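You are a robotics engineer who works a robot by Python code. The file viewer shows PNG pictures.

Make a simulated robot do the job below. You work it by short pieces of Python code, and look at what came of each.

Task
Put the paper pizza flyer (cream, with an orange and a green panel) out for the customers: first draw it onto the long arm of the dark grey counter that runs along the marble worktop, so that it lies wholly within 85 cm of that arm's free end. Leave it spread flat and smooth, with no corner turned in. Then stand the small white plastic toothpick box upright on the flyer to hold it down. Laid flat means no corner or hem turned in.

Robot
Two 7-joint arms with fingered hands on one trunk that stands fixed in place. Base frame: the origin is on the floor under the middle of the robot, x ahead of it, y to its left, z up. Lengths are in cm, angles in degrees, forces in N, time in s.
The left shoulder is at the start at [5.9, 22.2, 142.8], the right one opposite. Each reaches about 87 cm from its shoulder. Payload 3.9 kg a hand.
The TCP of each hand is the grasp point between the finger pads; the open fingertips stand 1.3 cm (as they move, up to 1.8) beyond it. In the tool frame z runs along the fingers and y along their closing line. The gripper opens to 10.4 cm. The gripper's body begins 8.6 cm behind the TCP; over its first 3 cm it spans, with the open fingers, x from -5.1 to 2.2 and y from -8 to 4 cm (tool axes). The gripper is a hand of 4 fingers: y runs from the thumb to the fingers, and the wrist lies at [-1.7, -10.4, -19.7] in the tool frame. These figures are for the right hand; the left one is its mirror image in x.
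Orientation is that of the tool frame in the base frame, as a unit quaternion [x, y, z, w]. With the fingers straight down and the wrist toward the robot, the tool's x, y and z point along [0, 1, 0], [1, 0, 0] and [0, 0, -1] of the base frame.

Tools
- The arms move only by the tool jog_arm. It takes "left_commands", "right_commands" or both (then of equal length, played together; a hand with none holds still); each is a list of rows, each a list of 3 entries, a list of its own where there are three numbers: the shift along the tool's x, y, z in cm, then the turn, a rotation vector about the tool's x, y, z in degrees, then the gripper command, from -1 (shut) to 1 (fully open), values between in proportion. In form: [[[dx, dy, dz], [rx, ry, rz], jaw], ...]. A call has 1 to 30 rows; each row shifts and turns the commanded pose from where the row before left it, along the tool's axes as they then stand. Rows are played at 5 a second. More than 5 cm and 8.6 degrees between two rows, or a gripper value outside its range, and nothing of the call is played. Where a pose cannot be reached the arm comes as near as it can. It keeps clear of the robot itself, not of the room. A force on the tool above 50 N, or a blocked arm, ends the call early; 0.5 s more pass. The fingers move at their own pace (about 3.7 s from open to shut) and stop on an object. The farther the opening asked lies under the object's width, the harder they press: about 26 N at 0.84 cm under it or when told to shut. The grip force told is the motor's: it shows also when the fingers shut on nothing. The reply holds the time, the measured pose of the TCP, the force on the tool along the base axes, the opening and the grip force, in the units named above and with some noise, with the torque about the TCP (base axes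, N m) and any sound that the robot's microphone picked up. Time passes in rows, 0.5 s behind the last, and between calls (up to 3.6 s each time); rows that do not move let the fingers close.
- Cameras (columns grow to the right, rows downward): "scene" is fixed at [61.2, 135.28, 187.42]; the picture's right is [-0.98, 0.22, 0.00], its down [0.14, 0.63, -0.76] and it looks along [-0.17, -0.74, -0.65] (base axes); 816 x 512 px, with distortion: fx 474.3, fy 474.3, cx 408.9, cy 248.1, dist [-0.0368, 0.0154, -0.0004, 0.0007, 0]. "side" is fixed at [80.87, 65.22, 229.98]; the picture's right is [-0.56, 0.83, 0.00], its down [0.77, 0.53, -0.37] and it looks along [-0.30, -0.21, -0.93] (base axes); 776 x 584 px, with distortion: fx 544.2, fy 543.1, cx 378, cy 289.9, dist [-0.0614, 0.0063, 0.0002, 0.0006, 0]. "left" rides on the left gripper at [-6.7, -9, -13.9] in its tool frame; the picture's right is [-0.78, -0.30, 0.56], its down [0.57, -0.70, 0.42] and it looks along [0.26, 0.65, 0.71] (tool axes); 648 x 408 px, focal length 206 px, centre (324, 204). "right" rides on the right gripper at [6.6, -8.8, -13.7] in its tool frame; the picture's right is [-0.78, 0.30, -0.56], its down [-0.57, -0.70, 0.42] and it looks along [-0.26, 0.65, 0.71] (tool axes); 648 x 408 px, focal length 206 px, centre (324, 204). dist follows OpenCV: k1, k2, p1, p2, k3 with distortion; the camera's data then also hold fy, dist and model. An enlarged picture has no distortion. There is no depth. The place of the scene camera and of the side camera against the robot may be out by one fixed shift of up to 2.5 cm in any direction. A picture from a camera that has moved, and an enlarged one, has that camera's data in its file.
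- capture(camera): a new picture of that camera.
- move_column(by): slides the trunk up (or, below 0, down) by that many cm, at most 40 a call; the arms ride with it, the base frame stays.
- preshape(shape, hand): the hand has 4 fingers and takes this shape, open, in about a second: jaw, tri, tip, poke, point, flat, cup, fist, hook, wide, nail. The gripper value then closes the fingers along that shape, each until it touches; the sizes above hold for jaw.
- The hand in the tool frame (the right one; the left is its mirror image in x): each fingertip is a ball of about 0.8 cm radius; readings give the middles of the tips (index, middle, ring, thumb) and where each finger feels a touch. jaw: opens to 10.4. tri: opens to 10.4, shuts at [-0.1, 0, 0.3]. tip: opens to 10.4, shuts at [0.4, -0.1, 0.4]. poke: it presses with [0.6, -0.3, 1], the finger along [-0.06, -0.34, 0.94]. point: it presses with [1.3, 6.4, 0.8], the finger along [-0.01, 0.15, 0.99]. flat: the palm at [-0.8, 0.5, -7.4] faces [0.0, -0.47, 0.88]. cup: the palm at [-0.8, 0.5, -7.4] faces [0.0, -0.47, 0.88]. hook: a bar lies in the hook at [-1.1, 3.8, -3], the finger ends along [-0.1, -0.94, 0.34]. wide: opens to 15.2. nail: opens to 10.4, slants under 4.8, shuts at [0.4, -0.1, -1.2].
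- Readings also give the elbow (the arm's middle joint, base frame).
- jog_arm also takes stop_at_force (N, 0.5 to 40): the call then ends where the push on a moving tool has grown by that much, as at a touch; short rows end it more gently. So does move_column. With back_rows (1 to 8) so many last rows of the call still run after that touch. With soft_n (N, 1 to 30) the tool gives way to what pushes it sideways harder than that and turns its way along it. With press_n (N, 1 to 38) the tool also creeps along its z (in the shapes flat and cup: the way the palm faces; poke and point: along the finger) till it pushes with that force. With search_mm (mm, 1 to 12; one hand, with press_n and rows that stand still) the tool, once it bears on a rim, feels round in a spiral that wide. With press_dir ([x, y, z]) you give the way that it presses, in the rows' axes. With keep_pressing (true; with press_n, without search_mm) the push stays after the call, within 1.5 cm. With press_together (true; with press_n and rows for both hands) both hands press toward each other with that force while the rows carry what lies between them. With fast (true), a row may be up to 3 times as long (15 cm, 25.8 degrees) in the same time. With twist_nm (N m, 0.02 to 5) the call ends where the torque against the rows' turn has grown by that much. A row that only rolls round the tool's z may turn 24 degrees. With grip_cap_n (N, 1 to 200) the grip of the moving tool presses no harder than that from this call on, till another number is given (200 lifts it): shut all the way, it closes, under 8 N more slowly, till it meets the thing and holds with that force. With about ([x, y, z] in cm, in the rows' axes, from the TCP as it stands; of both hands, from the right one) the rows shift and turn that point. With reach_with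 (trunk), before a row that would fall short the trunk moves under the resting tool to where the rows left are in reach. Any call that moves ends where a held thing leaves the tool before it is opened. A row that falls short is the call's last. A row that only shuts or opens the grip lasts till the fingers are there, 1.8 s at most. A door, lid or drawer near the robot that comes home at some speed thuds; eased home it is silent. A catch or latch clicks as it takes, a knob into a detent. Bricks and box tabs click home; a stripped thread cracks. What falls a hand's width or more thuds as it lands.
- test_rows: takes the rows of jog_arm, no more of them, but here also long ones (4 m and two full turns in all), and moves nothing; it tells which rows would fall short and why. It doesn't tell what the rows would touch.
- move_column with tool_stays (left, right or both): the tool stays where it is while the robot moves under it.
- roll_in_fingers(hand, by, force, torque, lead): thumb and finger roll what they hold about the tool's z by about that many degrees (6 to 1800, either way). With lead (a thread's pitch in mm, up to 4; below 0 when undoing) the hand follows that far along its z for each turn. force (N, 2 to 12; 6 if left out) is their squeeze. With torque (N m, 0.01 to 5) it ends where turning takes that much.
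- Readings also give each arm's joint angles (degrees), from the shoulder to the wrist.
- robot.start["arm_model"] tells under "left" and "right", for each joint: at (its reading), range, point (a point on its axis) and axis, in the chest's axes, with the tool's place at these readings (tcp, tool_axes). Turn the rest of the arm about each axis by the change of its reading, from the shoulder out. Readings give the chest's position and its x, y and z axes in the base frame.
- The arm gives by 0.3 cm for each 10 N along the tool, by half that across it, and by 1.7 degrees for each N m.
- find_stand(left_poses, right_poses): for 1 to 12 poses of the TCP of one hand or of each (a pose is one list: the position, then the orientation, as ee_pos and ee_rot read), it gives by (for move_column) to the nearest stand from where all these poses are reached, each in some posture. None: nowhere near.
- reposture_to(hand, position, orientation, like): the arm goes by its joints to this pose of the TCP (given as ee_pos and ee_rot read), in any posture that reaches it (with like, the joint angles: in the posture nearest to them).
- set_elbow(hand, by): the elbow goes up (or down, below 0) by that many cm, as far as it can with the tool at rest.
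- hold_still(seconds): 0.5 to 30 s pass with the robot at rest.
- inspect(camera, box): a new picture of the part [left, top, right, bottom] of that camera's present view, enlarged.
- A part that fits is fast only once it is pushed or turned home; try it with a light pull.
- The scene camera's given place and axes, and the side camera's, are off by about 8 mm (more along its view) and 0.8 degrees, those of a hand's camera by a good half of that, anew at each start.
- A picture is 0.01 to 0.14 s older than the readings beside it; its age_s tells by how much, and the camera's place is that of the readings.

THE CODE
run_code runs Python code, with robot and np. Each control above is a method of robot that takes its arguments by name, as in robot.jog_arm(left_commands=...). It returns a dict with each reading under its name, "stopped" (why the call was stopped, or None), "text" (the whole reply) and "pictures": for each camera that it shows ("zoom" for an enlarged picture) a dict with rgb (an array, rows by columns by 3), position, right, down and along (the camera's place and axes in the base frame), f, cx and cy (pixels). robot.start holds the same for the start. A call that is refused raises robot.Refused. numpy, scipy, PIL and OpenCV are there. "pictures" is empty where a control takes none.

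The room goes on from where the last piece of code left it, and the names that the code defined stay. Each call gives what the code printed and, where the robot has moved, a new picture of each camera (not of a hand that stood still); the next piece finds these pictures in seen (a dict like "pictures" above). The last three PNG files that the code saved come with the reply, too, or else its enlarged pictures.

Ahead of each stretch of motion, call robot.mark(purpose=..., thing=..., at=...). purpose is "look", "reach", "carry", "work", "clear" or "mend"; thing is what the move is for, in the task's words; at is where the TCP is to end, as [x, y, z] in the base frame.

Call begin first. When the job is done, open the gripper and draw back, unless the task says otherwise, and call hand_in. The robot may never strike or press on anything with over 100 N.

Request:
begin()

```text
The code runs in /workdir/runs/start0.
t: 0.0
left_ee_pos: [37.37, 47.18, 143.37]
left_ee_rot: [0.707, 0.707, 0.0, 0.001]
left_force: [0.0, 0.6, -0.5]
left_torque: [0.03, 0.01, 0.01]
left_width: 10.32
left_finger_force: 0.1
left_shape: jaw
left_fingertips: [[-1.28, 5.97, 0.35], [1.06, 5.97, 0.44], [3.48, 5.99, 0.06], [0.09, -5.96, 0.06]]
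left_joint angles: [-32.2, 76.7, 71.9, 125.6, 95.0, -93.2, 17.8]
left_elbow: [0.12, 50.74, 140.12]
right_ee_pos: [43.32, 6.7, 141.4]
right_ee_rot: [0.707, 0.707, 0.001, 0.0]
right_force: [0.9, -0.4, 0.2]
right_torque: [-0.02, -0.01, 0.02]
right_width: 10.38
right_finger_force: 0.0
right_shape: jaw
right_fingertips: [[1.19, 5.87, 0.33], [-1.11, 5.95, 0.34], [-3.51, 5.98, -0.01], [0.06, -5.98, 0.03]]
right_joint angles: [117.6, 47.9, -74.6, 105.2, -92.3, 88.8, -96.5]
right_elbow: [31.67, -29.26, 161.27]
trunk travel left (down, up): [-87.7, 6.3]
chest position: [0.12, -0.03, 142.47]
chest axes: [[1.0, 0.0, -0.0001], [0.0, 1.0, -0.0002], [0.0001, 0.0002, 1.0]]
at 0 s; pictures: scene, right, left, side
```

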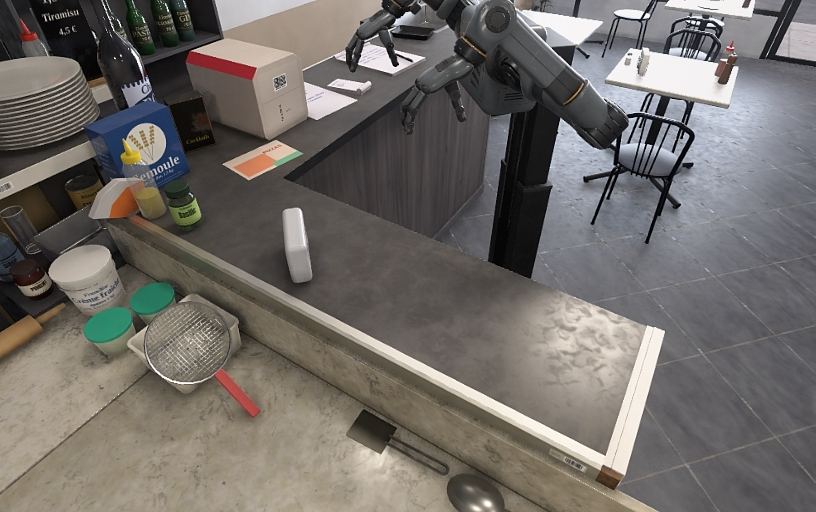

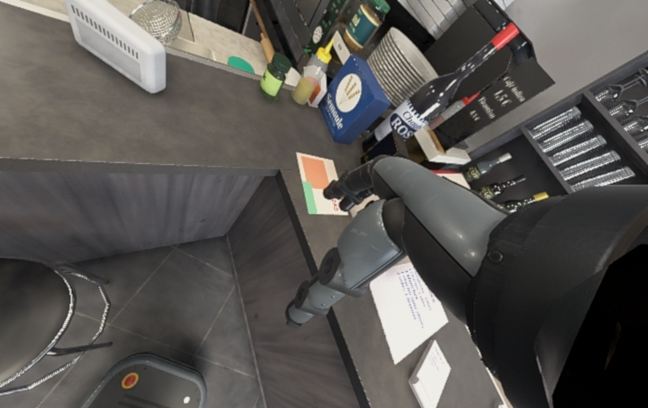

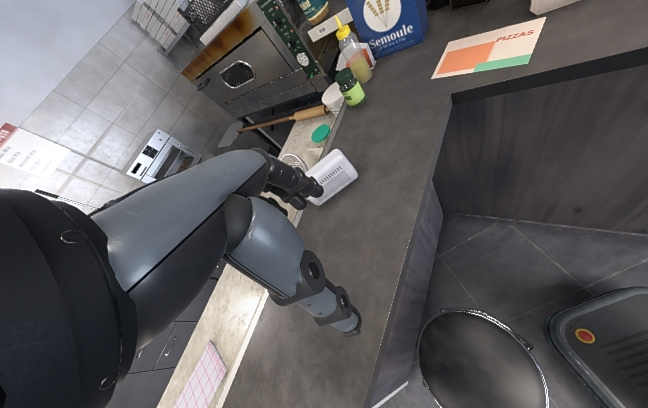

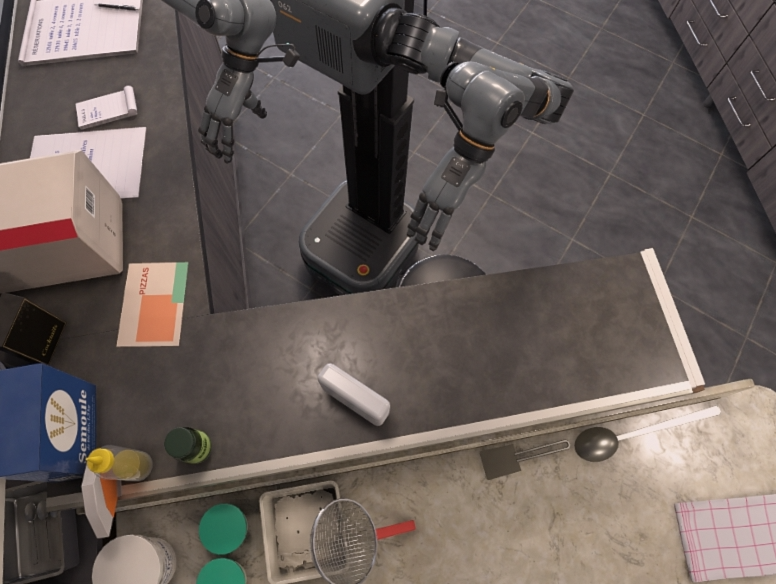

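```python
print(robot.start.keys())
for k,v in robot.start['pictures'].items():
    print(k,{a:b for a,b in v.items() if a!='rgb'})
print(robot.start['arm_model'])
from PIL import Image
def zoom(cam,box,name):
    r=robot.inspect(camera=cam,box=box)
    p=r['pictures']['zoom']
    Image.fromarray(p['rgb']).save(name)
    print(name,p['rgb'].shape,{a:b for a,b in p.items() if a!='rgb'})
    return p
z1=zoom('side',[90,230,250,370],'z1.png')
z2=zoom('side',[290,330,420,450],'z2.png')
z3=zoom('scene',[200,120,360,300],'z3.png')
```

```text
dict_keys(['stopped', 'text', 't', 'left_ee_pos', 'left_ee_rot', 'left_force', 'left_torque', 'left_width', 'left_finger_force', 'left_shape', 'left_fingertips', 'left_joint angles', 'left_elbow', 'right_ee_pos', 'right_ee_rot', 'right_force', 'right_torque', 'right_width', 'right_finger_force', 'right_shape', 'right_fingertips', 'right_joint angles', 'right_elbow', 'trunk travel left (down, up)', 'chest position', 'chest axes', 'pictures', 'arm_model'])
scene {'position': array([ 61.2 , 135.28, 187.42]), 'right': array([-0.9751,  0.2217,  0.    ]), 'down': array([ 0.144 ,  0.6335, -0.7603]), 'along': array([-0.1686, -0.7413, -0.6496]), 'f': 474.3, 'cx': 408.9, 'cy': 248.1, 'fy': 474.3, 'dist': array([-0.0368,  0.0154, -0.0004,  0.0007,  0.    ]), 'model': 'radial', 'age_s': 0.096}
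right {'position': array([ 34.4 ,  13.11, 155.12]), 'right': array([ 0.2949, -0.7766,  0.5566]), 'down': array([-0.7014, -0.5715, -0.4258]), 'along': array([ 0.6489, -0.2649, -0.7133]), 'f': 206.0, 'cx': 324.0, 'cy': 204.0, 'age_s': 0.105}
left {'position': array([ 28.37,  40.38, 157.22]), 'right': array([-0.2978, -0.7749, -0.5574]), 'down': array([-0.7007,  0.574 , -0.4236]), 'along': array([ 0.6483,  0.2645, -0.714 ]), 'f': 206.0, 'cx': 324.0, 'cy': 204.0, 'age_s': 0.104}
side {'position': array([ 80.87,  65.22, 229.98]), 'right': array([-0.564 ,  0.8258,  0.    ]), 'down': array([ 0.7687,  0.525 , -0.3654]), 'along': array([-0.3017, -0.2061, -0.9308]), 'f': 544.2, 'cx': 378.0, 'cy': 289.9, 'fy': 543.1, 'dist': array([-0.0614,  0.0063,  0.0002,  0.0006,  0.    ]), 'model': 'radial', 'age_s': 0.116}
{'left': {'at': [-32.15, 76.75, 71.89, 125.61, 95.02, -93.19, 17.82], 'range': [[-66.0, 170.0], [-23.0, 147.0], [-147.0, 147.0], [2.0, 144.0], [-164.0, 164.0], [-115.0, 115.0], [-172.0, 172.0]], 'point': [[6.98, 15.33, 0.01], [5.89, 22.19, 0.31], [3.55, 30.43, -1.03], [0.17, 50.58, -2.24], [8.64, 50.06, 5.23], [26.97, 48.82, 20.65], [30.28, 48.82, 16.26]], 'axis': [[0.0, -0.9553, -0.2957], [0.8467, 0.1574, -0.5083], [0.2696, -0.9504, 0.1549], [0.6622, 0.0662, -0.7464], [-0.7254, 0.3064, -0.6164], [-0.2452, -0.9517, -0.1846], [-0.6019, 0.0001, 0.7986]], 'slides': [False, False, False, False, False, False, False], 'tcp': [37.41, 47.14, 1.0], 'tool_axes': [[0.0008, 1.0, 0.0004], [1.0, -0.0008, 0.0001], [0.0001, 0.0004, -1.0]]}, 'right': {'at': [117.62, 47.87, -74.63, 105.15, -92.33, 88.79, -96.47], 'range': [[-66.0, 170.0], [-23.0, 147.0], [-147.0, 147.0], [2.0, 144.0], [-164.0, 164.0], [-115.0, 115.0], [-172.0, 172.0]], 'point': [[6.98, -15.38, 0.01], [8.8, -21.44, 2.88], [15.41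, -24.65, 7.49], [31.76, -29.37, 18.84], [35.32, -18.87, 21.09], [32.82, 4.85, 18.6], [36.13, 4.85, 14.21]], 'axis': [[0.0, -0.9554, 0.2954], [0.4638, -0.2617, -0.8464], [0.7619, -0.3698, 0.5318], [-0.5671, 0.0159, 0.8235], [0.1029, 0.9934, 0.0516], [-0.7934, 0.1133, -0.598], [0.6019, 0.0003, -0.7986]], 'slides': [False, False, False, False, False, False, False], 'tcp': [43.27, 6.54, -1.05], 'tool_axes': [[0.0003, 1.0, 0.0006], [1.0, -0.0003, 0.0001], [0.0001, 0.0006, -1.0]]}}
z1.png (584, 776, 3) {'position': array([ 80.87,  65.22, 229.98]), 'right': array([-0.564 ,  0.8258,  0.    ]), 'down': array([ 0.7687,  0.525 , -0.3654]), 'along': array([-0.3017, -0.2061, -0.9308]), 'f': 2220.4, 'cx': 1249.4, 'cy': 249.7, 'age_s': 0.116}
z2.png (584, 776, 3) {'position': array([ 80.87,  65.22, 229.98]), 'right': array([-0.564 ,  0.8258,  0.    ]), 'down': array([ 0.7687,  0.525 , -0.3654]), 'along': array([-0.3017, -0.2061, -0.9308]), 'f': 2616.5, 'cx': 499.7, 'cy': -193.2, 'age_s': 0.116}
z3.png (510, 816, 3) {'position': array([ 61.2 , 135.28, 187.42]), 'right': array([-0.9751,  0.2217,  0.    ]), 'down': array([ 0.144 ,  0.6335, -0.7603]), 'along': array([-0.1686, -0.7413, -0.6496]), 'f': 1332.4, 'cx': 772.9, 'cy': 362.8, 'age_s': 0.096}
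at 0 s; pictures: z1.png, z2.png, z3.png
```

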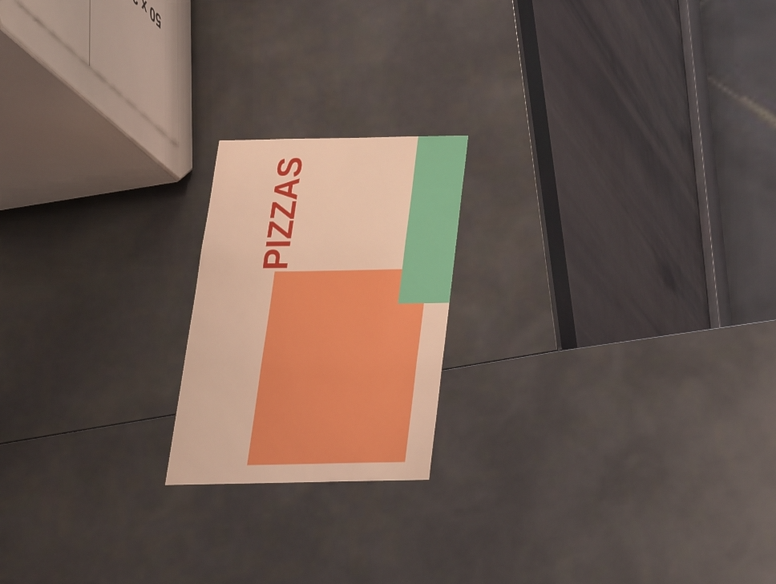

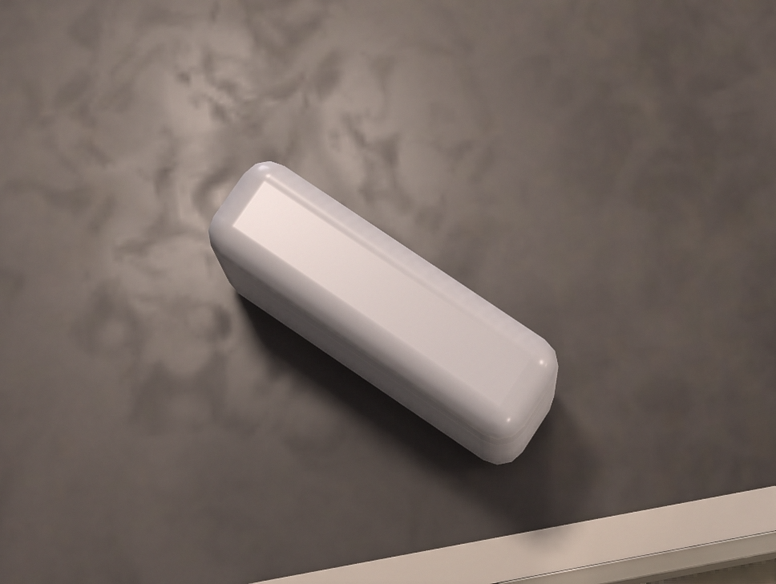

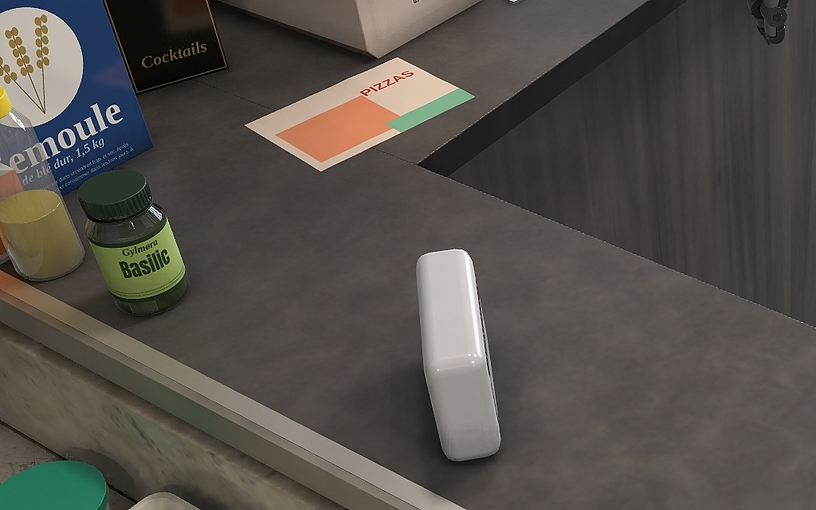

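```python
import cv2
from scipy.spatial.transform import Rotation as R
P=robot.start['pictures']
def ray(p,u,v):
    fx=p['f'];fy=p.get('fy',fx)
    if 'dist' in p:
        K=np.array([[fx,0,p['cx']],[0,fy,p['cy']],[0,0,1]])
        x,y=cv2.undistortPoints(np.array([[[u,v]]],float),K,np.array(p['dist']))[0,0]
    else:
        x=(u-p['cx'])/fx;y=(v-p['cy'])/fy
    d=np.array(p['along'])+x*np.array(p['right'])+y*np.array(p['down'])
    return np.array(p['position']),d/np.linalg.norm(d)
def onz(p,u,v,z):
    o,d=ray(p,u,v);return o+d*(z-o[2])/d[2]
def tri(obs):
    A=np.zeros((3,3));b=np.zeros(3);rs=[]
    for p,u,v in obs:
        o,d=ray(p,u,v);M=np.eye(3)-np.outer(d,d);A+=M;b+=M@o;rs.append((o,M))
    x=np.linalg.solve(A,b)
    return x.round(2),[round(float(np.linalg.norm(M@(x-o))),2) for o,M in rs]
def proj(p,X):
    d=np.array(X,float)-p['position'];x=d@p['right']/(d@p['along']);y=d@p['down']/(d@p['along'])
    if 'dist' in p:
        k1,k2,p1,p2,k3=p['dist'];r2=x*x+y*y;s=1+k1*r2+k2*r2*r2
        x,y=x*s+2*p1*x*y+p2*(r2+2*x*x),y*s+p1*(r2+2*y*y)+2*p2*x*y
    return np.array([p['cx']+p['f']*x,p['cy']+p.get('fy',p['f'])*y])
cs=[((219,141),(397,57)),((468,135.5),(475,97)),((429,479.5),(320,171.5)),((165,485),(244.5,125))]
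for a,b in cs: print(tri([(z1,*a),(z3,*b)]))
print('inner corner',tri([(z1,557,350),(z3,417,163)]))
z4=zoom('left',[290,130,380,220],'z4.png')
z5=zoom('right',[50,0,190,110],'z5.png')
z6=zoom('left',[410,0,570,110],'z6.png')
```

```text
(array([ 71.82, -13.02, 113.45]), [0.87, 0.87])
(array([ 63.47,  -1.45, 113.46]), [0.84, 0.84])
(array([ 79.98,  10.38, 113.24]), [0.79, 0.79])
(array([ 88.29,  -1.31, 113.1 ]), [0.79, 0.79])
inner corner (array([ 70.3 ,  11.27, 113.44]), [0.65, 0.65])
z4.png (408, 648, 3) {'position': array([ 28.37,  40.38, 157.22]), 'right': array([-0.2978, -0.7749, -0.5574]), 'down': array([-0.7007,  0.574 , -0.4236]), 'along': array([ 0.6483,  0.2645, -0.714 ]), 'f': 933.7, 'cx': 274.1, 'cy': 335.5, 'age_s': 0.104}
z5.png (408, 648, 3) {'position': array([ 34.4 ,  13.11, 155.12]), 'right': array([ 0.2949, -0.7766,  0.5566]), 'down': array([-0.7014, -0.5715, -0.4258]), 'along': array([ 0.6489, -0.2649, -0.7133]), 'f': 763.9, 'cx': 1080.7, 'cy': 756.7, 'age_s': 0.105}
z6.png (408, 648, 3) {'position': array([ 28.37,  40.38, 157.22]), 'right': array([-0.2978, -0.7749, -0.5574]), 'down': array([-0.7007,  0.574 , -0.4236]), 'along': array([ 0.6483,  0.2645, -0.714 ]), 'f': 763.9, 'cx': -291.7, 'cy': 756.7, 'age_s': 0.104}
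at 0 s; pictures: z4.png, z5.png, z6.png
```

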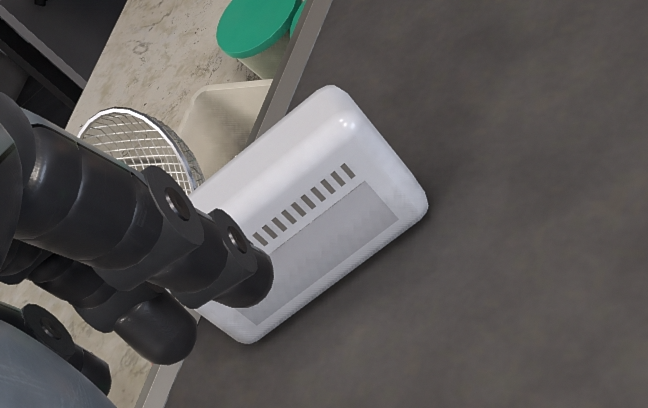

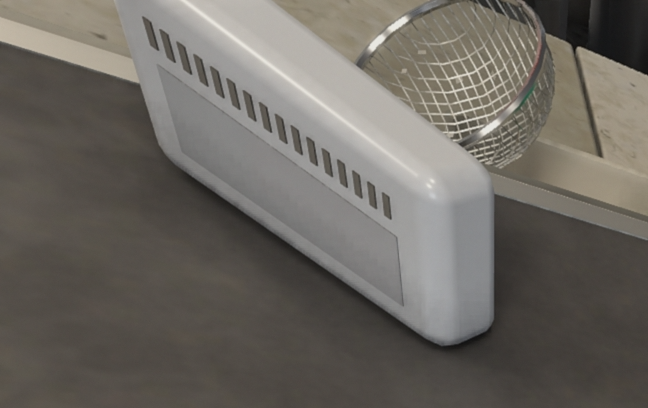

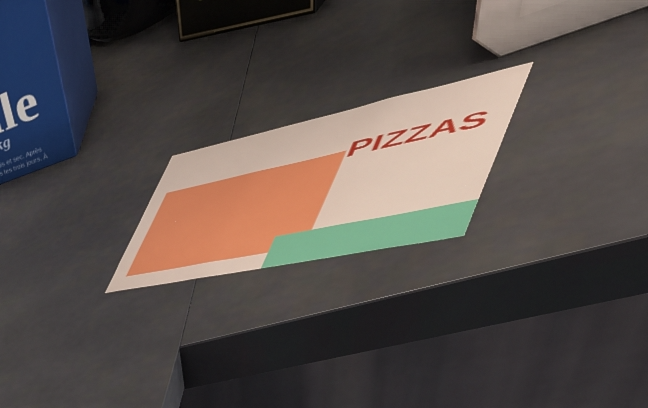

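```python
z7=zoom('right',[260,130,380,230],'z7.png')
z8=zoom('side',[580,220,760,420],'z8.png')
z9=zoom('scene',[540,300,700,500],'z9.png')
l=[(534,62),(465,236),(105,293),(172,156)]
for (a,b),c in zip(cs,l): print(tri([(z1,*a),(z6,*c)]),tri([(z3,*b),(z6,*c)]),onz(z6,*c,113.3).round(1))
```

```text
z7.png (408, 648, 3) {'position': array([ 34.4 ,  13.11, 155.12]), 'right': array([ 0.2949, -0.7766,  0.5566]), 'down': array([-0.7014, -0.5715, -0.4258]), 'along': array([ 0.6489, -0.2649, -0.7133]), 'f': 840.3, 'cx': 340.3, 'cy': 301.9, 'age_s': 0.105}
z8.png (584, 776, 3) {'position': array([ 80.87,  65.22, 229.98]), 'right': array([-0.564 ,  0.8258,  0.    ]), 'down': array([ 0.7687,  0.525 , -0.3654]), 'along': array([-0.3017, -0.2061, -0.9308]), 'f': 1533.4, 'cx': -409.9, 'cy': 203.8, 'age_s': 0.116}
z9.png (510, 816, 3) {'position': array([ 61.2 , 135.28, 187.42]), 'right': array([-0.9751,  0.2217,  0.    ]), 'down': array([ 0.144 ,  0.6335, -0.7603]), 'along': array([-0.1686, -0.7413, -0.6496]), 'f': 1183.3, 'cx': -125.2, 'cy': -130.1, 'age_s': 0.096}
(array([ 71.66, -10.32, 115.66]), [1.3, 1.3]) (array([ 72.38,  -9.63, 114.79]), [0.09, 0.09]) [ 73.8 -11.3 113.3]
(array([ 63.49,   1.21, 116.14]), [1.23, 1.23]) (array([ 64.23,   1.78, 114.99]), [0.04, 0.04]) [ 65.7   0.2 113.3]
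(array([ 79.38,  12.5 , 116.09]), [0.92, 0.92]) (array([ 80.45,  12.85, 114.71]), [0.18, 0.18]) [ 82.5  11.8 113.3]
(array([ 87.57,   1.15, 115.75]), [1.04, 1.04]) (array([ 88.53,   1.58, 114.62]), [0.11, 0.11]) [ 90.6   0.2 113.3]
at 0 s; pictures: z7.png, z8.png, z9.png
```

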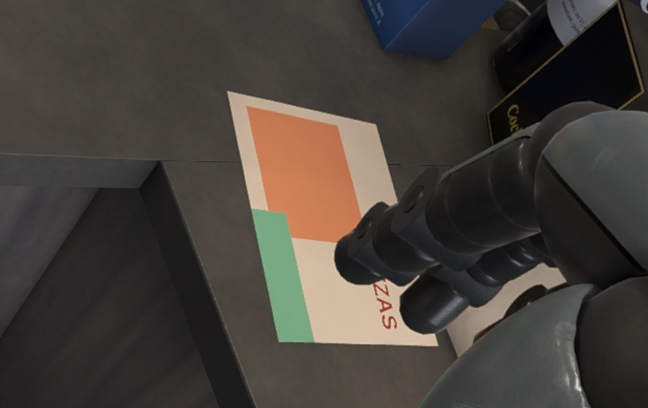

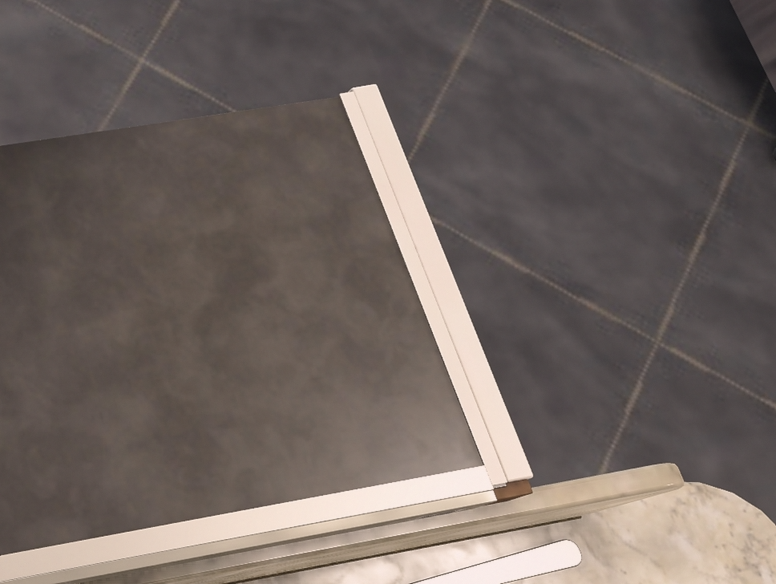

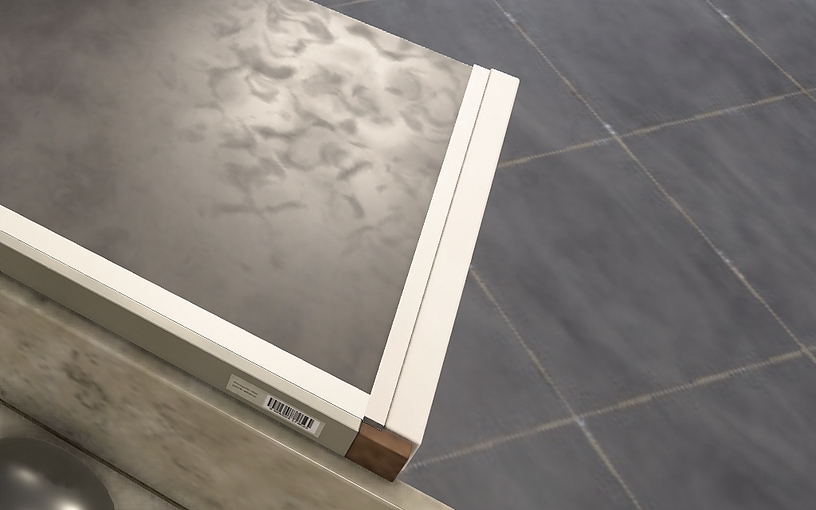

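```python
S=robot.start
def tips(r,h):
    Rm=R.from_quat(r[h+'_ee_rot']);return np.array(r[h+'_ee_pos'])+Rm.apply(np.array(r[h+'_fingertips']))
from PIL import ImageDraw
def mark(p,pts,name,rad=None):
    im=Image.fromarray(p['rgb']).copy();d=ImageDraw.Draw(im)
    for X in pts:
        u,v=proj(p,X);r=3 if rad is None else rad*p['f']/((np.array(X)-p['position'])@p['along'])
        d.ellipse([u-r,v-r,u+r,v+r],outline=(255,0,0))
    im.save(name);return im
za=zoom('side',[180,80,290,170],'za.png');mark(za,tips(S,'right'),'za.png',0.8)
zb=zoom('side',[380,170,490,260],'zb.png');mark(zb,tips(S,'left'),'zb.png',0.8)
zc=zoom('scene',[330,30,490,140],'zc.png');mark(zc,np.vstack([tips(S,'left'),tips(S,'right')]),'zc.png',0.8)
for z,h in [(za,'right'),(zb,'left'),(zc,'left'),(zc,'right')]:
    print(h,[proj(z,t).round(1) for t in tips(S,h)])
r7=[(437,346),(278,342),(227,91),(376,124)]
for a,b in zip(l,r7):print(tri([(z6,*a),(z7,*b)]))
```

```text
za.png (584, 776, 3) {'position': array([ 80.87,  65.22, 229.98]), 'right': array([-0.564 ,  0.8258,  0.    ]), 'down': array([ 0.7687,  0.525 , -0.3654]), 'along': array([-0.3017, -0.2061, -0.9308]), 'f': 3397.8, 'cx': 1293.7, 'cy': 1337.5, 'age_s': 0.116}
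zb.png (584, 776, 3) {'position': array([ 80.87,  65.22, 229.98]), 'right': array([-0.564 ,  0.8258,  0.    ]), 'down': array([ 0.7687,  0.525 , -0.3654]), 'along': array([-0.3017, -0.2061, -0.9308]), 'f': 3498.7, 'cx': 19.5, 'cy': 776.4, 'age_s': 0.116}
zc.png (510, 816, 3) {'position': array([ 61.2 , 135.28, 187.42]), 'right': array([-0.9751,  0.2217,  0.    ]), 'down': array([ 0.144 ,  0.6335, -0.7603]), 'along': array([-0.1686, -0.7413, -0.6496]), 'f': 2169.6, 'cx': 403.4, 'cy': 1005.2, 'age_s': 0.096}
right [array([331.8, 620.7]), array([272.9, 586.8]), array([209.6, 543.7]), array([545. , 334.8])]
left [array([209. , 513.9]), array([280.3, 558.9]), array([355.9, 599.2]), array([480.1, 220.7])]
left [array([350.3, 442.5]), array([361.1, 467.7]), array([372. , 484.8]), array([612.6, 424. ])]
right [array([120. , 196.1]), array([113.8, 182.5]), array([107.9, 162.6]), array([315.6, 168.4])]
(array([ 72.97, -10.  , 114.56]), [0.32, 0.32])
(array([ 65.54,   0.67, 113.96]), [0.31, 0.31])
(array([ 81.87,  12.09, 113.84]), [0.06, 0.06])
(array([ 89.35,   1.09, 114.3 ]), [0.12, 0.12])
at 0 s; pictures: za.png, zb.png, zc.png
```

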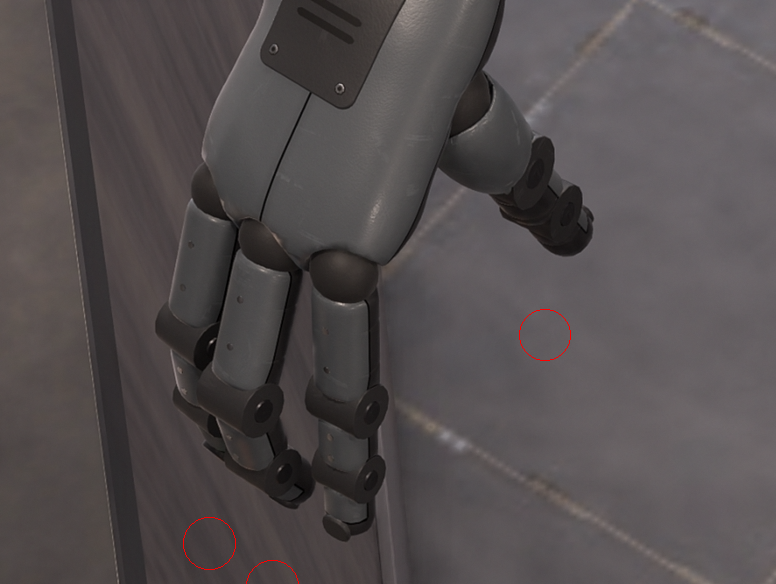

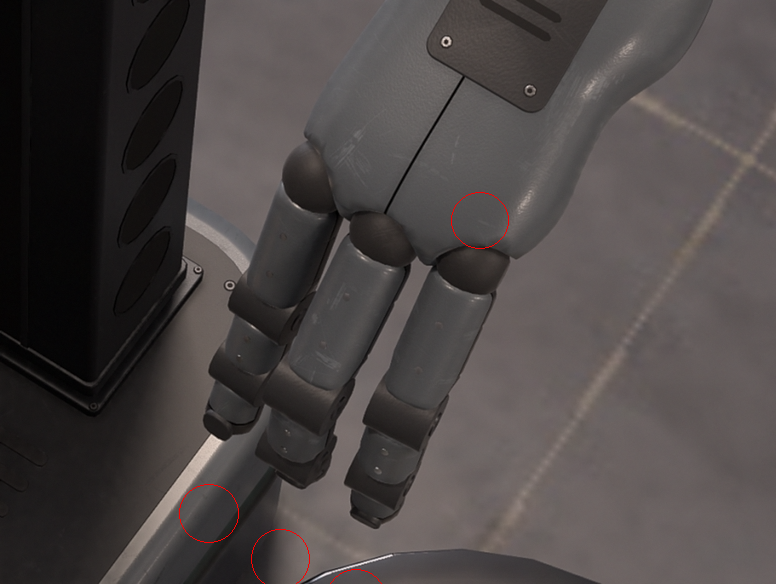

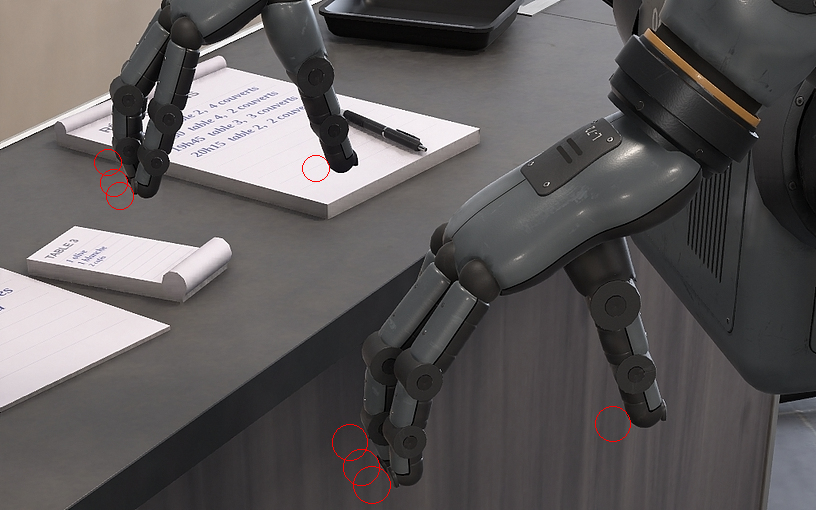

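```python
from scipy.optimize import least_squares
def corr(p,c):
    q=dict(p);Rm=R.from_rotvec(np.radians(c[3:6]))
    q['position']=np.array(p['position'])+c[:3]
    for k in('right','down','along'):q[k]=Rm.apply(np.array(p[k],float))
    return q
tr,tl=tips(S,'right'),tips(S,'left')
known=[('side',za,tr[0],(349,512)),('side',za,tr[1],(290,485)),('side',za,tr[3],(567,231)),('side',zb,tl[0],(229,409)),('side',zb,tl[2],(374,497)),
('scene',zc,tl[2],(406,471)),('scene',zc,tl[3],(646,411)),('scene',zc,tr[0],(146,185)),('scene',zc,tr[3],(342,160))]
pts=[]
for i in range(4): pts.append((True,[('side',z1,cs[i][0]),('scene',z3,cs[i][1]),('left',z6,l[i]),('right',z7,r7[i])]))
pts.append((True,[('side',z1,(557,350)),('scene',z3,(417,163)),('left',z6,(181,347)),('right',z7,(161,161))]))
pts.append((False,[('side',z8,(340,94)),('scene',z9,(474,65))]))
pts.append((False,[('side',z8,(377,84)),('scene',z9,(520,78))]))
pts.append((False,[('side',z8,(533,477)),('scene',z9,(421,444))]))
pts.append((False,[('left',z4,(365,181)),('right',z5,(398,237))]))
pts.append((False,[('left',z4,(399,220)),('right',z5,(403,306))]))
pts.append((False,[('left',z4,(251,325)),('right',z5,(182,152))]))
cams=['side','scene','left','right']
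x0=np.concatenate([np.zeros(24),np.zeros(3),[114.5]]+[tri([(p,*uv) for c,p,uv in o])[0] for f,o in pts])
def cc(x,c):
    i=cams.index(c);v=x[6*i:6*i+6].copy()
    if i<2:v[:3]+=x[24:27]
    return v
def res(x):
    r=[]
    for i in range(4):
        s=0.6 if i<2 else 0.33
        r+=list(x[6*i:6*i+6]/s)
    r+=list(x[24:27]/1.4)
    for c,p,X,uv in known:r+=list((proj(corr(p,cc(x,c)),X)-uv)/5)
    for j,(f,o) in enumerate(pts):
        X=x[28+3*j:31+3*j]
        if f:r.append((X[2]-x[27])/0.05)
        for c,p,uv in o:r+=list((proj(corr(p,cc(x,c)),X)-uv)/1.2)
    return np.array(r)
sol=least_squares(res,x0);x=sol.x
np.set_printoptions(suppress=True,precision=2,linewidth=150)
print(sol.cost,x[:24].reshape(4,6),x[24:28]);print(x[28:].reshape(-1,3));print(res(x)[27:])
cov=np.linalg.inv(sol.jac.T@sol.jac);print(np.sqrt(np.diag(cov))[27:34])
C={c:cc(x,c) for c in cams};XP=x[28:].reshape(-1,3);ZT=x[27]
print([np.linalg.norm(XP[i]-XP[(i+1)%4]) for i in range(4)])
```

```text
16.439873974897115 [[ 0.04 -0.06 -0.25  0.67 -0.43  0.29]
 [ 0.28  0.12  0.21  0.13 -0.14 -0.22]
 [ 0.24 -0.01 -0.16 -0.34  0.07  0.64]
 [-0.43  0.18  0.48  0.32 -0.06 -0.09]] [  1.74   0.31  -0.18 113.84]
[[ 74.12 -10.5  113.84]
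 [ 65.89   0.83 113.85]
 [ 82.16  12.5  113.84]
 [ 90.38   1.16 113.84]
 [ 72.66  13.32 113.83]
 [  3.09  86.74 114.29]
 [  0.56  88.85 114.46]
 [ 24.01 112.27 114.35]
 [ 67.97  45.64 119.54]
 [ 67.88  45.65 115.36]
 [ 68.2   57.24 114.97]]
[ 0.28  0.72  0.25 -0.74 -0.53  0.07 -0.01  0.42  0.27 -0.06  0.61 -0.22 -0.02 -0.4   0.02  0.06 -0.37 -0.56 -0.04  0.49  0.16  0.32  0.41 -0.29
 -0.06  1.22  0.19  0.29 -0.04  0.49  0.24 -0.09 -0.14  0.04  0.1   0.64 -0.07 -0.69  0.02  0.54 -0.36  0.16  0.3  -0.64 -0.39 -0.01 -0.05  0.01
 -0.22 -0.26  0.28  0.09 -0.32 -0.16 -0.17  0.11 -0.73 -0.91  0.76 -0.01 -0.55 -0.45 -0.18 -0.19  0.26  0.27 -0.16  0.09 -0.12 -0.12  0.07  0.18
 -0.27 -0.23  0.12 -0.35 -0.38 -0.24  0.39 -0.61 -0.68 -0.43  0.72  1.17  1.29  0.73 -1.2 ]
[0.28 0.19 0.25 0.29 0.16 0.21 0.28]
[np.float64(13.999633121151447), np.float64(20.02425432997102), np.float64(13.99606441942911), np.float64(20.005169065414083)]
at 0 s; pictures: none, as the robot has not moved
```

```python
def projN(p,X):
    d=X-p['position'];w=d@p['along'];x=d@p['right']/w;y=d@p['down']/w
    if 'dist' in p:
        k1,k2,p1,p2,k3=p['dist'];r2=x*x+y*y;s=1+k1*r2+k2*r2*r2
        x,y=x*s+2*p1*x*y+p2*(r2+2*x*x),y*s+p1*(r2+2*y*y)+2*p2*x*y
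    return p['cx']+p['f']*x,p['cy']+p.get('fy',p['f'])*y
def ortho(p,xr,yr,z,s=7,name='o.png',grid=10):
    xs=np.arange(xr[1],xr[0],-1/s);ys=np.arange(yr[1],yr[0],-1/s)
    Y,X=np.meshgrid(ys,xs);u,v=projN(p,np.stack([X,Y,np.full_like(X,z)],-1))
    im=Image.fromarray(cv2.remap(p['rgb'],u.astype('f4'),v.astype('f4'),cv2.INTER_CUBIC));d=ImageDraw.Draw(im)
    for gx in range(int(np.ceil(xr[0]/grid))*grid,xr[1],grid):d.line([0,(xr[1]-gx)*s,im.size[0],(xr[1]-gx)*s],fill=(0,160,160));d.text((2,(xr[1]-gx)*s),'x%d'%gx,fill=(255,255,0))
    for gy in range(int(np.ceil(yr[0]/grid))*grid,yr[1],grid):d.line([(yr[1]-gy)*s,0,(yr[1]-gy)*s,im.size[1]],fill=(0,160,160));d.text(((yr[1]-gy)*s,2),'y%d'%gy,fill=(255,255,0))
    im.save(name);return im
ps=corr(P['side'],C['side']);pc=corr(P['scene'],C['scene'])
ortho(ps,(-10,120),(-40,120),ZT,6,'o1.png');ortho(pc,(-10,120),(-40,120),ZT,6,'o2.png')
IC=XP[4,:2];U=XP[5,:2]-IC;L=np.linalg.norm(U);U/=L;V=np.array([U[1],-U[0]])
print(U,V,L,np.degrees(np.arctan2(U[1],U[0])))
def uv(X):d=np.array(X)[...,:2]-IC;return np.stack([d@U,d@V],-1)
print(uv(XP))
```

```text
[-0.69  0.73] [0.73 0.69] 101.14086794001422 133.4608443508109
[[-18.29 -15.33]
 [ -4.41 -13.51]
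 [ -7.14   6.33]
 [-21.01   4.49]
 [  0.     0.  ]
 [101.14   0.  ]
 [104.42  -0.38]
 [105.28  32.74]
 [ 26.68  18.83]
 [ 26.75  18.77]
 [ 34.94  26.96]]
at 0 s; pictures: o1.png, o2.png
```

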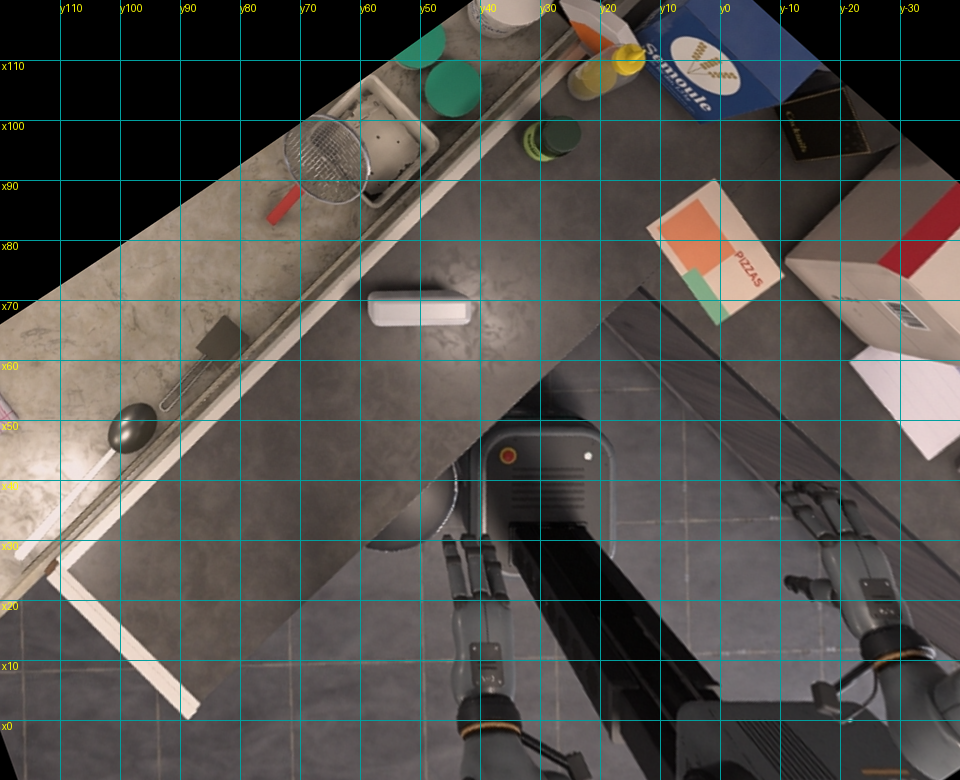

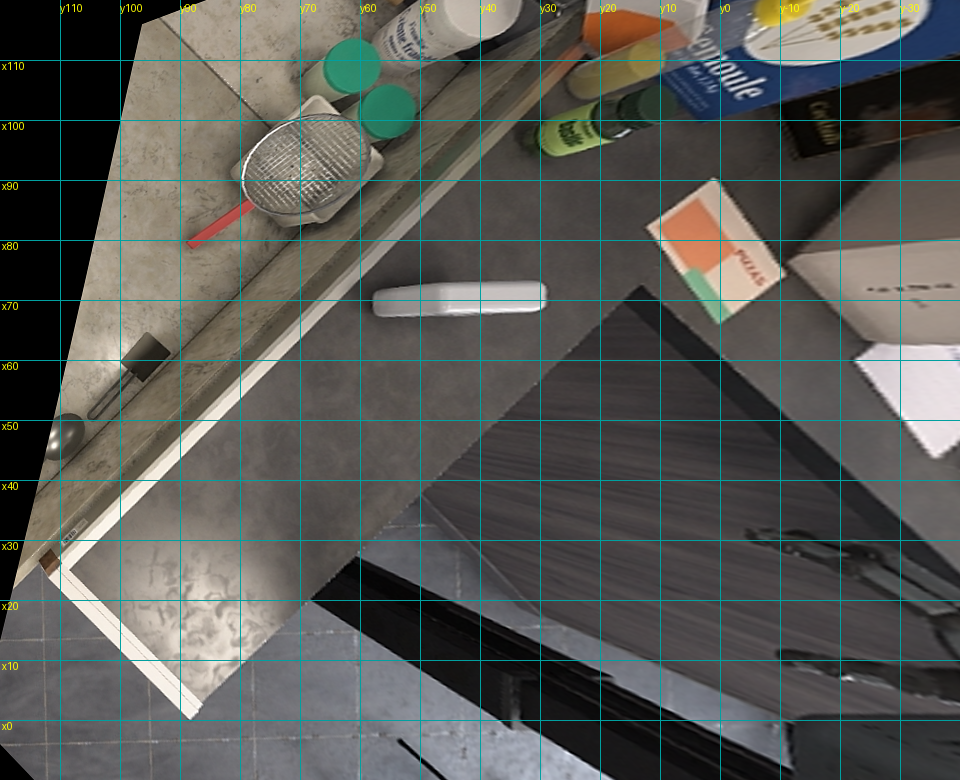

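```python
AM=S['arm_model']
def fk(q,h='left',chest=(0.12,-0.03,142.47)):
    m=AM[h];T=np.eye(4);pts=[]
    for i in range(7):
        p=np.array(m['point'][i]);a=np.array(m['axis'][i]);pts.append(T[:3,:3]@p+T[:3,3])
        Ri=R.from_rotvec(a/np.linalg.norm(a)*np.radians(q[i]-m['at'][i])).as_matrix()
        Ti=np.eye(4);Ti[:3,:3]=Ri;Ti[:3,3]=p-Ri@p;T=T@Ti
    return T[:3,:3]@np.array(m['tcp'])+T[:3,3]+chest,T[:3,:3]@np.array(m['tool_axes']).T,np.array(pts)+chest
R0=R.from_matrix(np.array([[0,1,0],[1,0,0],[0,0,-1]]).T)
def ori(yaw,tilt=0,roll=0): return R.from_euler('z',yaw,degrees=True)*R.from_euler('y',-tilt,degrees=True)*R.from_euler('x',roll,degrees=True)*R0
def ik(pos,rot,q0,h='left',dz=0,w=0.002):
    rg=np.array(AM[h]['range']);q0=np.clip(q0,rg[:,0]+.1,rg[:,1]-.1)
    def f(q):
        p,M,_=fk(q,h,(0.12,-0.03,142.47+dz))
        return np.concatenate([p-pos,20*(R.from_matrix(M)*rot.inv()).as_rotvec(),w*(q-q0)])
    s=least_squares(f,q0,bounds=(rg[:,0],rg[:,1]));return s.x,np.linalg.norm(s.fun[:6])
q0=np.array(S['left_joint angles'])
FC=XP[:4,:2].mean(0);e1=(XP[2,:2]+XP[3,:2]-XP[0,:2]-XP[1,:2]);e1/=np.linalg.norm(e1);e2=np.array([-e1[1],e1[0]]);FY=np.degrees(np.arctan2(e1[1],e1[0]))
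print(FC,FY,(IC-FC)@e1,(IC-FC)@e2)
for dz in(0,-8):
  for a in(-2,0,2,4):
    for yaw in(-20,-35):
        p=FC+a*e1+1.5*e2
        q,e=ik(np.r_[p,ZT+1.5],ori(yaw,2),q0,dz=dz);print(dz,a,yaw,p,q.round(0),round(e,2),fk(q,chest=(0,0,142.47+dz))[2][3].round(0))
# box
z2c,z3c,z4c,z5c=corr(z2,C['side']),corr(z3,C['scene']),corr(z4,C['left']),corr(z5,C['right'])
zz=zoom('scene',[260,195,340,295],'z10.png');z10=corr(zz,C['scene'])
```

```text
[78.14  1.  ] 35.64942867830393 2.735189117752853 13.207390282949374
0 -2 -20 [75.64  1.05] [-66. 147.  50. 109.  32. -14.  98.] 20.16 [ 24.  40. 156.]
0 -2 -35 [75.64  1.05] [-66. 147.  51. 108.  44.  -8.  75.] 20.14 [ 24.  40. 156.]
0 0 -20 [77.26  2.22] [-66. 147.  50. 108.  33. -13.  97.] 20.67 [ 24.  40. 156.]
0 0 -35 [77.26  2.22] [-66. 147.  51. 107.  47.  -8.  72.] 20.68 [ 24.  40. 156.]
0 2 -20 [78.89  3.38] [-66. 147.  49. 106.  34. -13.  95.] 21.23 [ 24.  40. 156.]
0 2 -35 [78.89  3.38] [-66. 147.  51. 106.  50.  -7.  69.] 21.27 [ 24.  40. 156.]
0 4 -20 [80.51  4.55] [-66. 147.  49. 105.  35. -12.  94.] 21.84 [ 24.  40. 156.]
0 4 -35 [80.51  4.55] [-66. 147.  50. 104.  53.  -7.  65.] 21.91 [ 24.  40. 156.]
-8 -2 -20 [75.64  1.05] [-66. 147.  57. 108.  46. -17.  85.] 16.86 [ 24.  40. 148.]
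-8 -2 -35 [75.64  1.05] [ 64.  11. -23.  58.  38. -72.  -1.] 0.0 [ 36.  21. 125.]
-8 0 -20 [77.26  2.22] [-66. 147.  56. 106.  47. -16.  84.] 17.38 [ 24.  40. 148.]
-8 0 -35 [77.26  2.22] [ 68.  10. -22.  51.  40. -70.  -5.] 0.0 [ 36.  20. 126.]
-8 2 -20 [78.89  3.38] [-66. 147.  56. 105.  47. -15.  83.] 17.95 [ 24.  40. 148.]
-8 2 -35 [78.89  3.38] [ 72.  10. -21.  42.  42. -67.  -9.] 0.01 [ 37.  19. 129.]
-8 4 -20 [80.51  4.55] [-66. 147.  55. 103.  48. -14.  82.] 18.58 [ 24.  40. 148.]
-8 4 -35 [80.51  4.55] [ 80.  10. -25.  28.  50. -61. -14.] 0.02 [ 38.  18. 132.]
z10.png (510, 816, 3) {'position': array([ 61.2 , 135.28, 187.42]), 'right': array([-0.98,  0.22,  0.  ]), 'down': array([ 0.14,  0.63, -0.76]), 'along': array([-0.17, -0.74, -0.65]), 'f': 2409.4, 'cx': 963.1, 'cy': 270.6, 'age_s': 0.096}
at 0 s; pictures: z10.png
```

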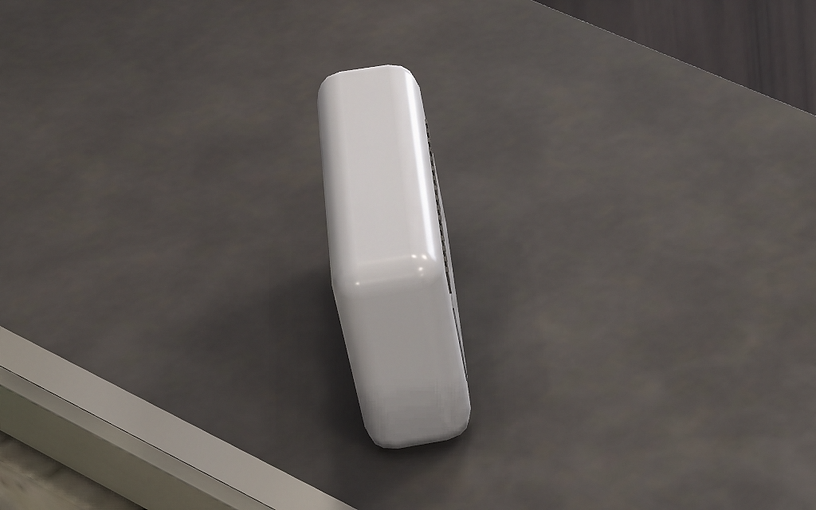

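```python
sil=[(z2c,[(262,161),(232,188),(210,228),(222,262),(236,291),(350,368),(460,440),(503,463),(535,432),(557,370),(545,338),(400,243),(300,177)]),
(z10,[(360,68),(398,66),(420,95),(319,95),(325,190),(331,280),(345,350),(362,425),(390,447),(430,443),(466,425),(470,400)]),
(z4c,[(332,85),(300,105),(230,160),(380,132),(428,205),(340,282),(248,344),(215,328)]),
(z5c,[(130,40),(155,135),(250,215),(380,308),(445,345),(490,328),(493,250),(485,170),(400,103),(300,22)])]
def fitbox(sil,b0,fix=False,z0=None):
    rays=[ray(p,*q) for p,qs in sil for q in qs]
    O=np.array([r[0] for r in rays]);D=np.array([r[1] for r in rays])
    def f(v):
        b=np.r_[v,b0[3:]] if fix else v
        c=np.array([b[0],b[1],(ZT if z0 is None else z0)+b[5]/2]);M=R.from_euler('z',b[2],degrees=True).as_matrix()
        t=((c-O)*D).sum(1)[:,None]+np.linspace(-12,12,1200)[None]
        X=(O[:,None]+t[...,None]*D[:,None]-c)@M
        q=np.abs(X)-(np.array(b[3:6])/2-b[6])
        return (np.linalg.norm(np.maximum(q,0),axis=-1)+np.minimum(q.max(-1),0)-b[6]).min(1)
    s=least_squares(f,b0[:3] if fix else b0,diff_step=1e-4);return s.x,s.fun
B,e=fitbox(sil,np.array([70,51,90,15,4.3,9,1.]));print(B,e)
M=R.from_euler('z',B[2],degrees=True).as_matrix()[:2,:2]
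BC=np.array([B[:2]+M@np.array([sx*B[3]/2,sy*B[4]/2]) for sx,sy in[(1,1),(1,-1),(-1,-1),(-1,1)]]);print(BC,uv(BC))
print(uv(onz(z10,535,0,ZT)),uv(onz(z10,815,114,ZT)),uv(onz(z10,0,326,ZT+.4)),uv(onz(z10,355,509,ZT+.4)))
```

```text
[69.57 51.11 90.68 15.38  4.43 10.44  1.27] [-0.02 -0.14 -0.2  -0.17  0.01 -0.05 -0.18  0.03  0.13  0.14  0.23  0.12  0.07 -0.07 -0.09 -0.02 -0.03 -0.01 -0.    0.05  0.06 -0.01  0.06  0.1
  0.15  0.03  0.02  0.09 -0.02 -0.07  0.13  0.01  0.11 -0.46 -0.32 -0.16 -0.05  0.06  0.27  0.25  0.11 -0.09  0.05]
[[67.26 58.77]
 [71.69 58.83]
 [71.87 43.45]
 [67.45 43.39]] [[36.7  27.34]
 [33.7  30.59]
 [22.41 20.15]
 [25.41 16.9 ]]
[16.26 -0.01] [34.92 -0.07] [13.76 33.66] [35.39 33.11]
at 0 s; pictures: none, as the robot has not moved
```

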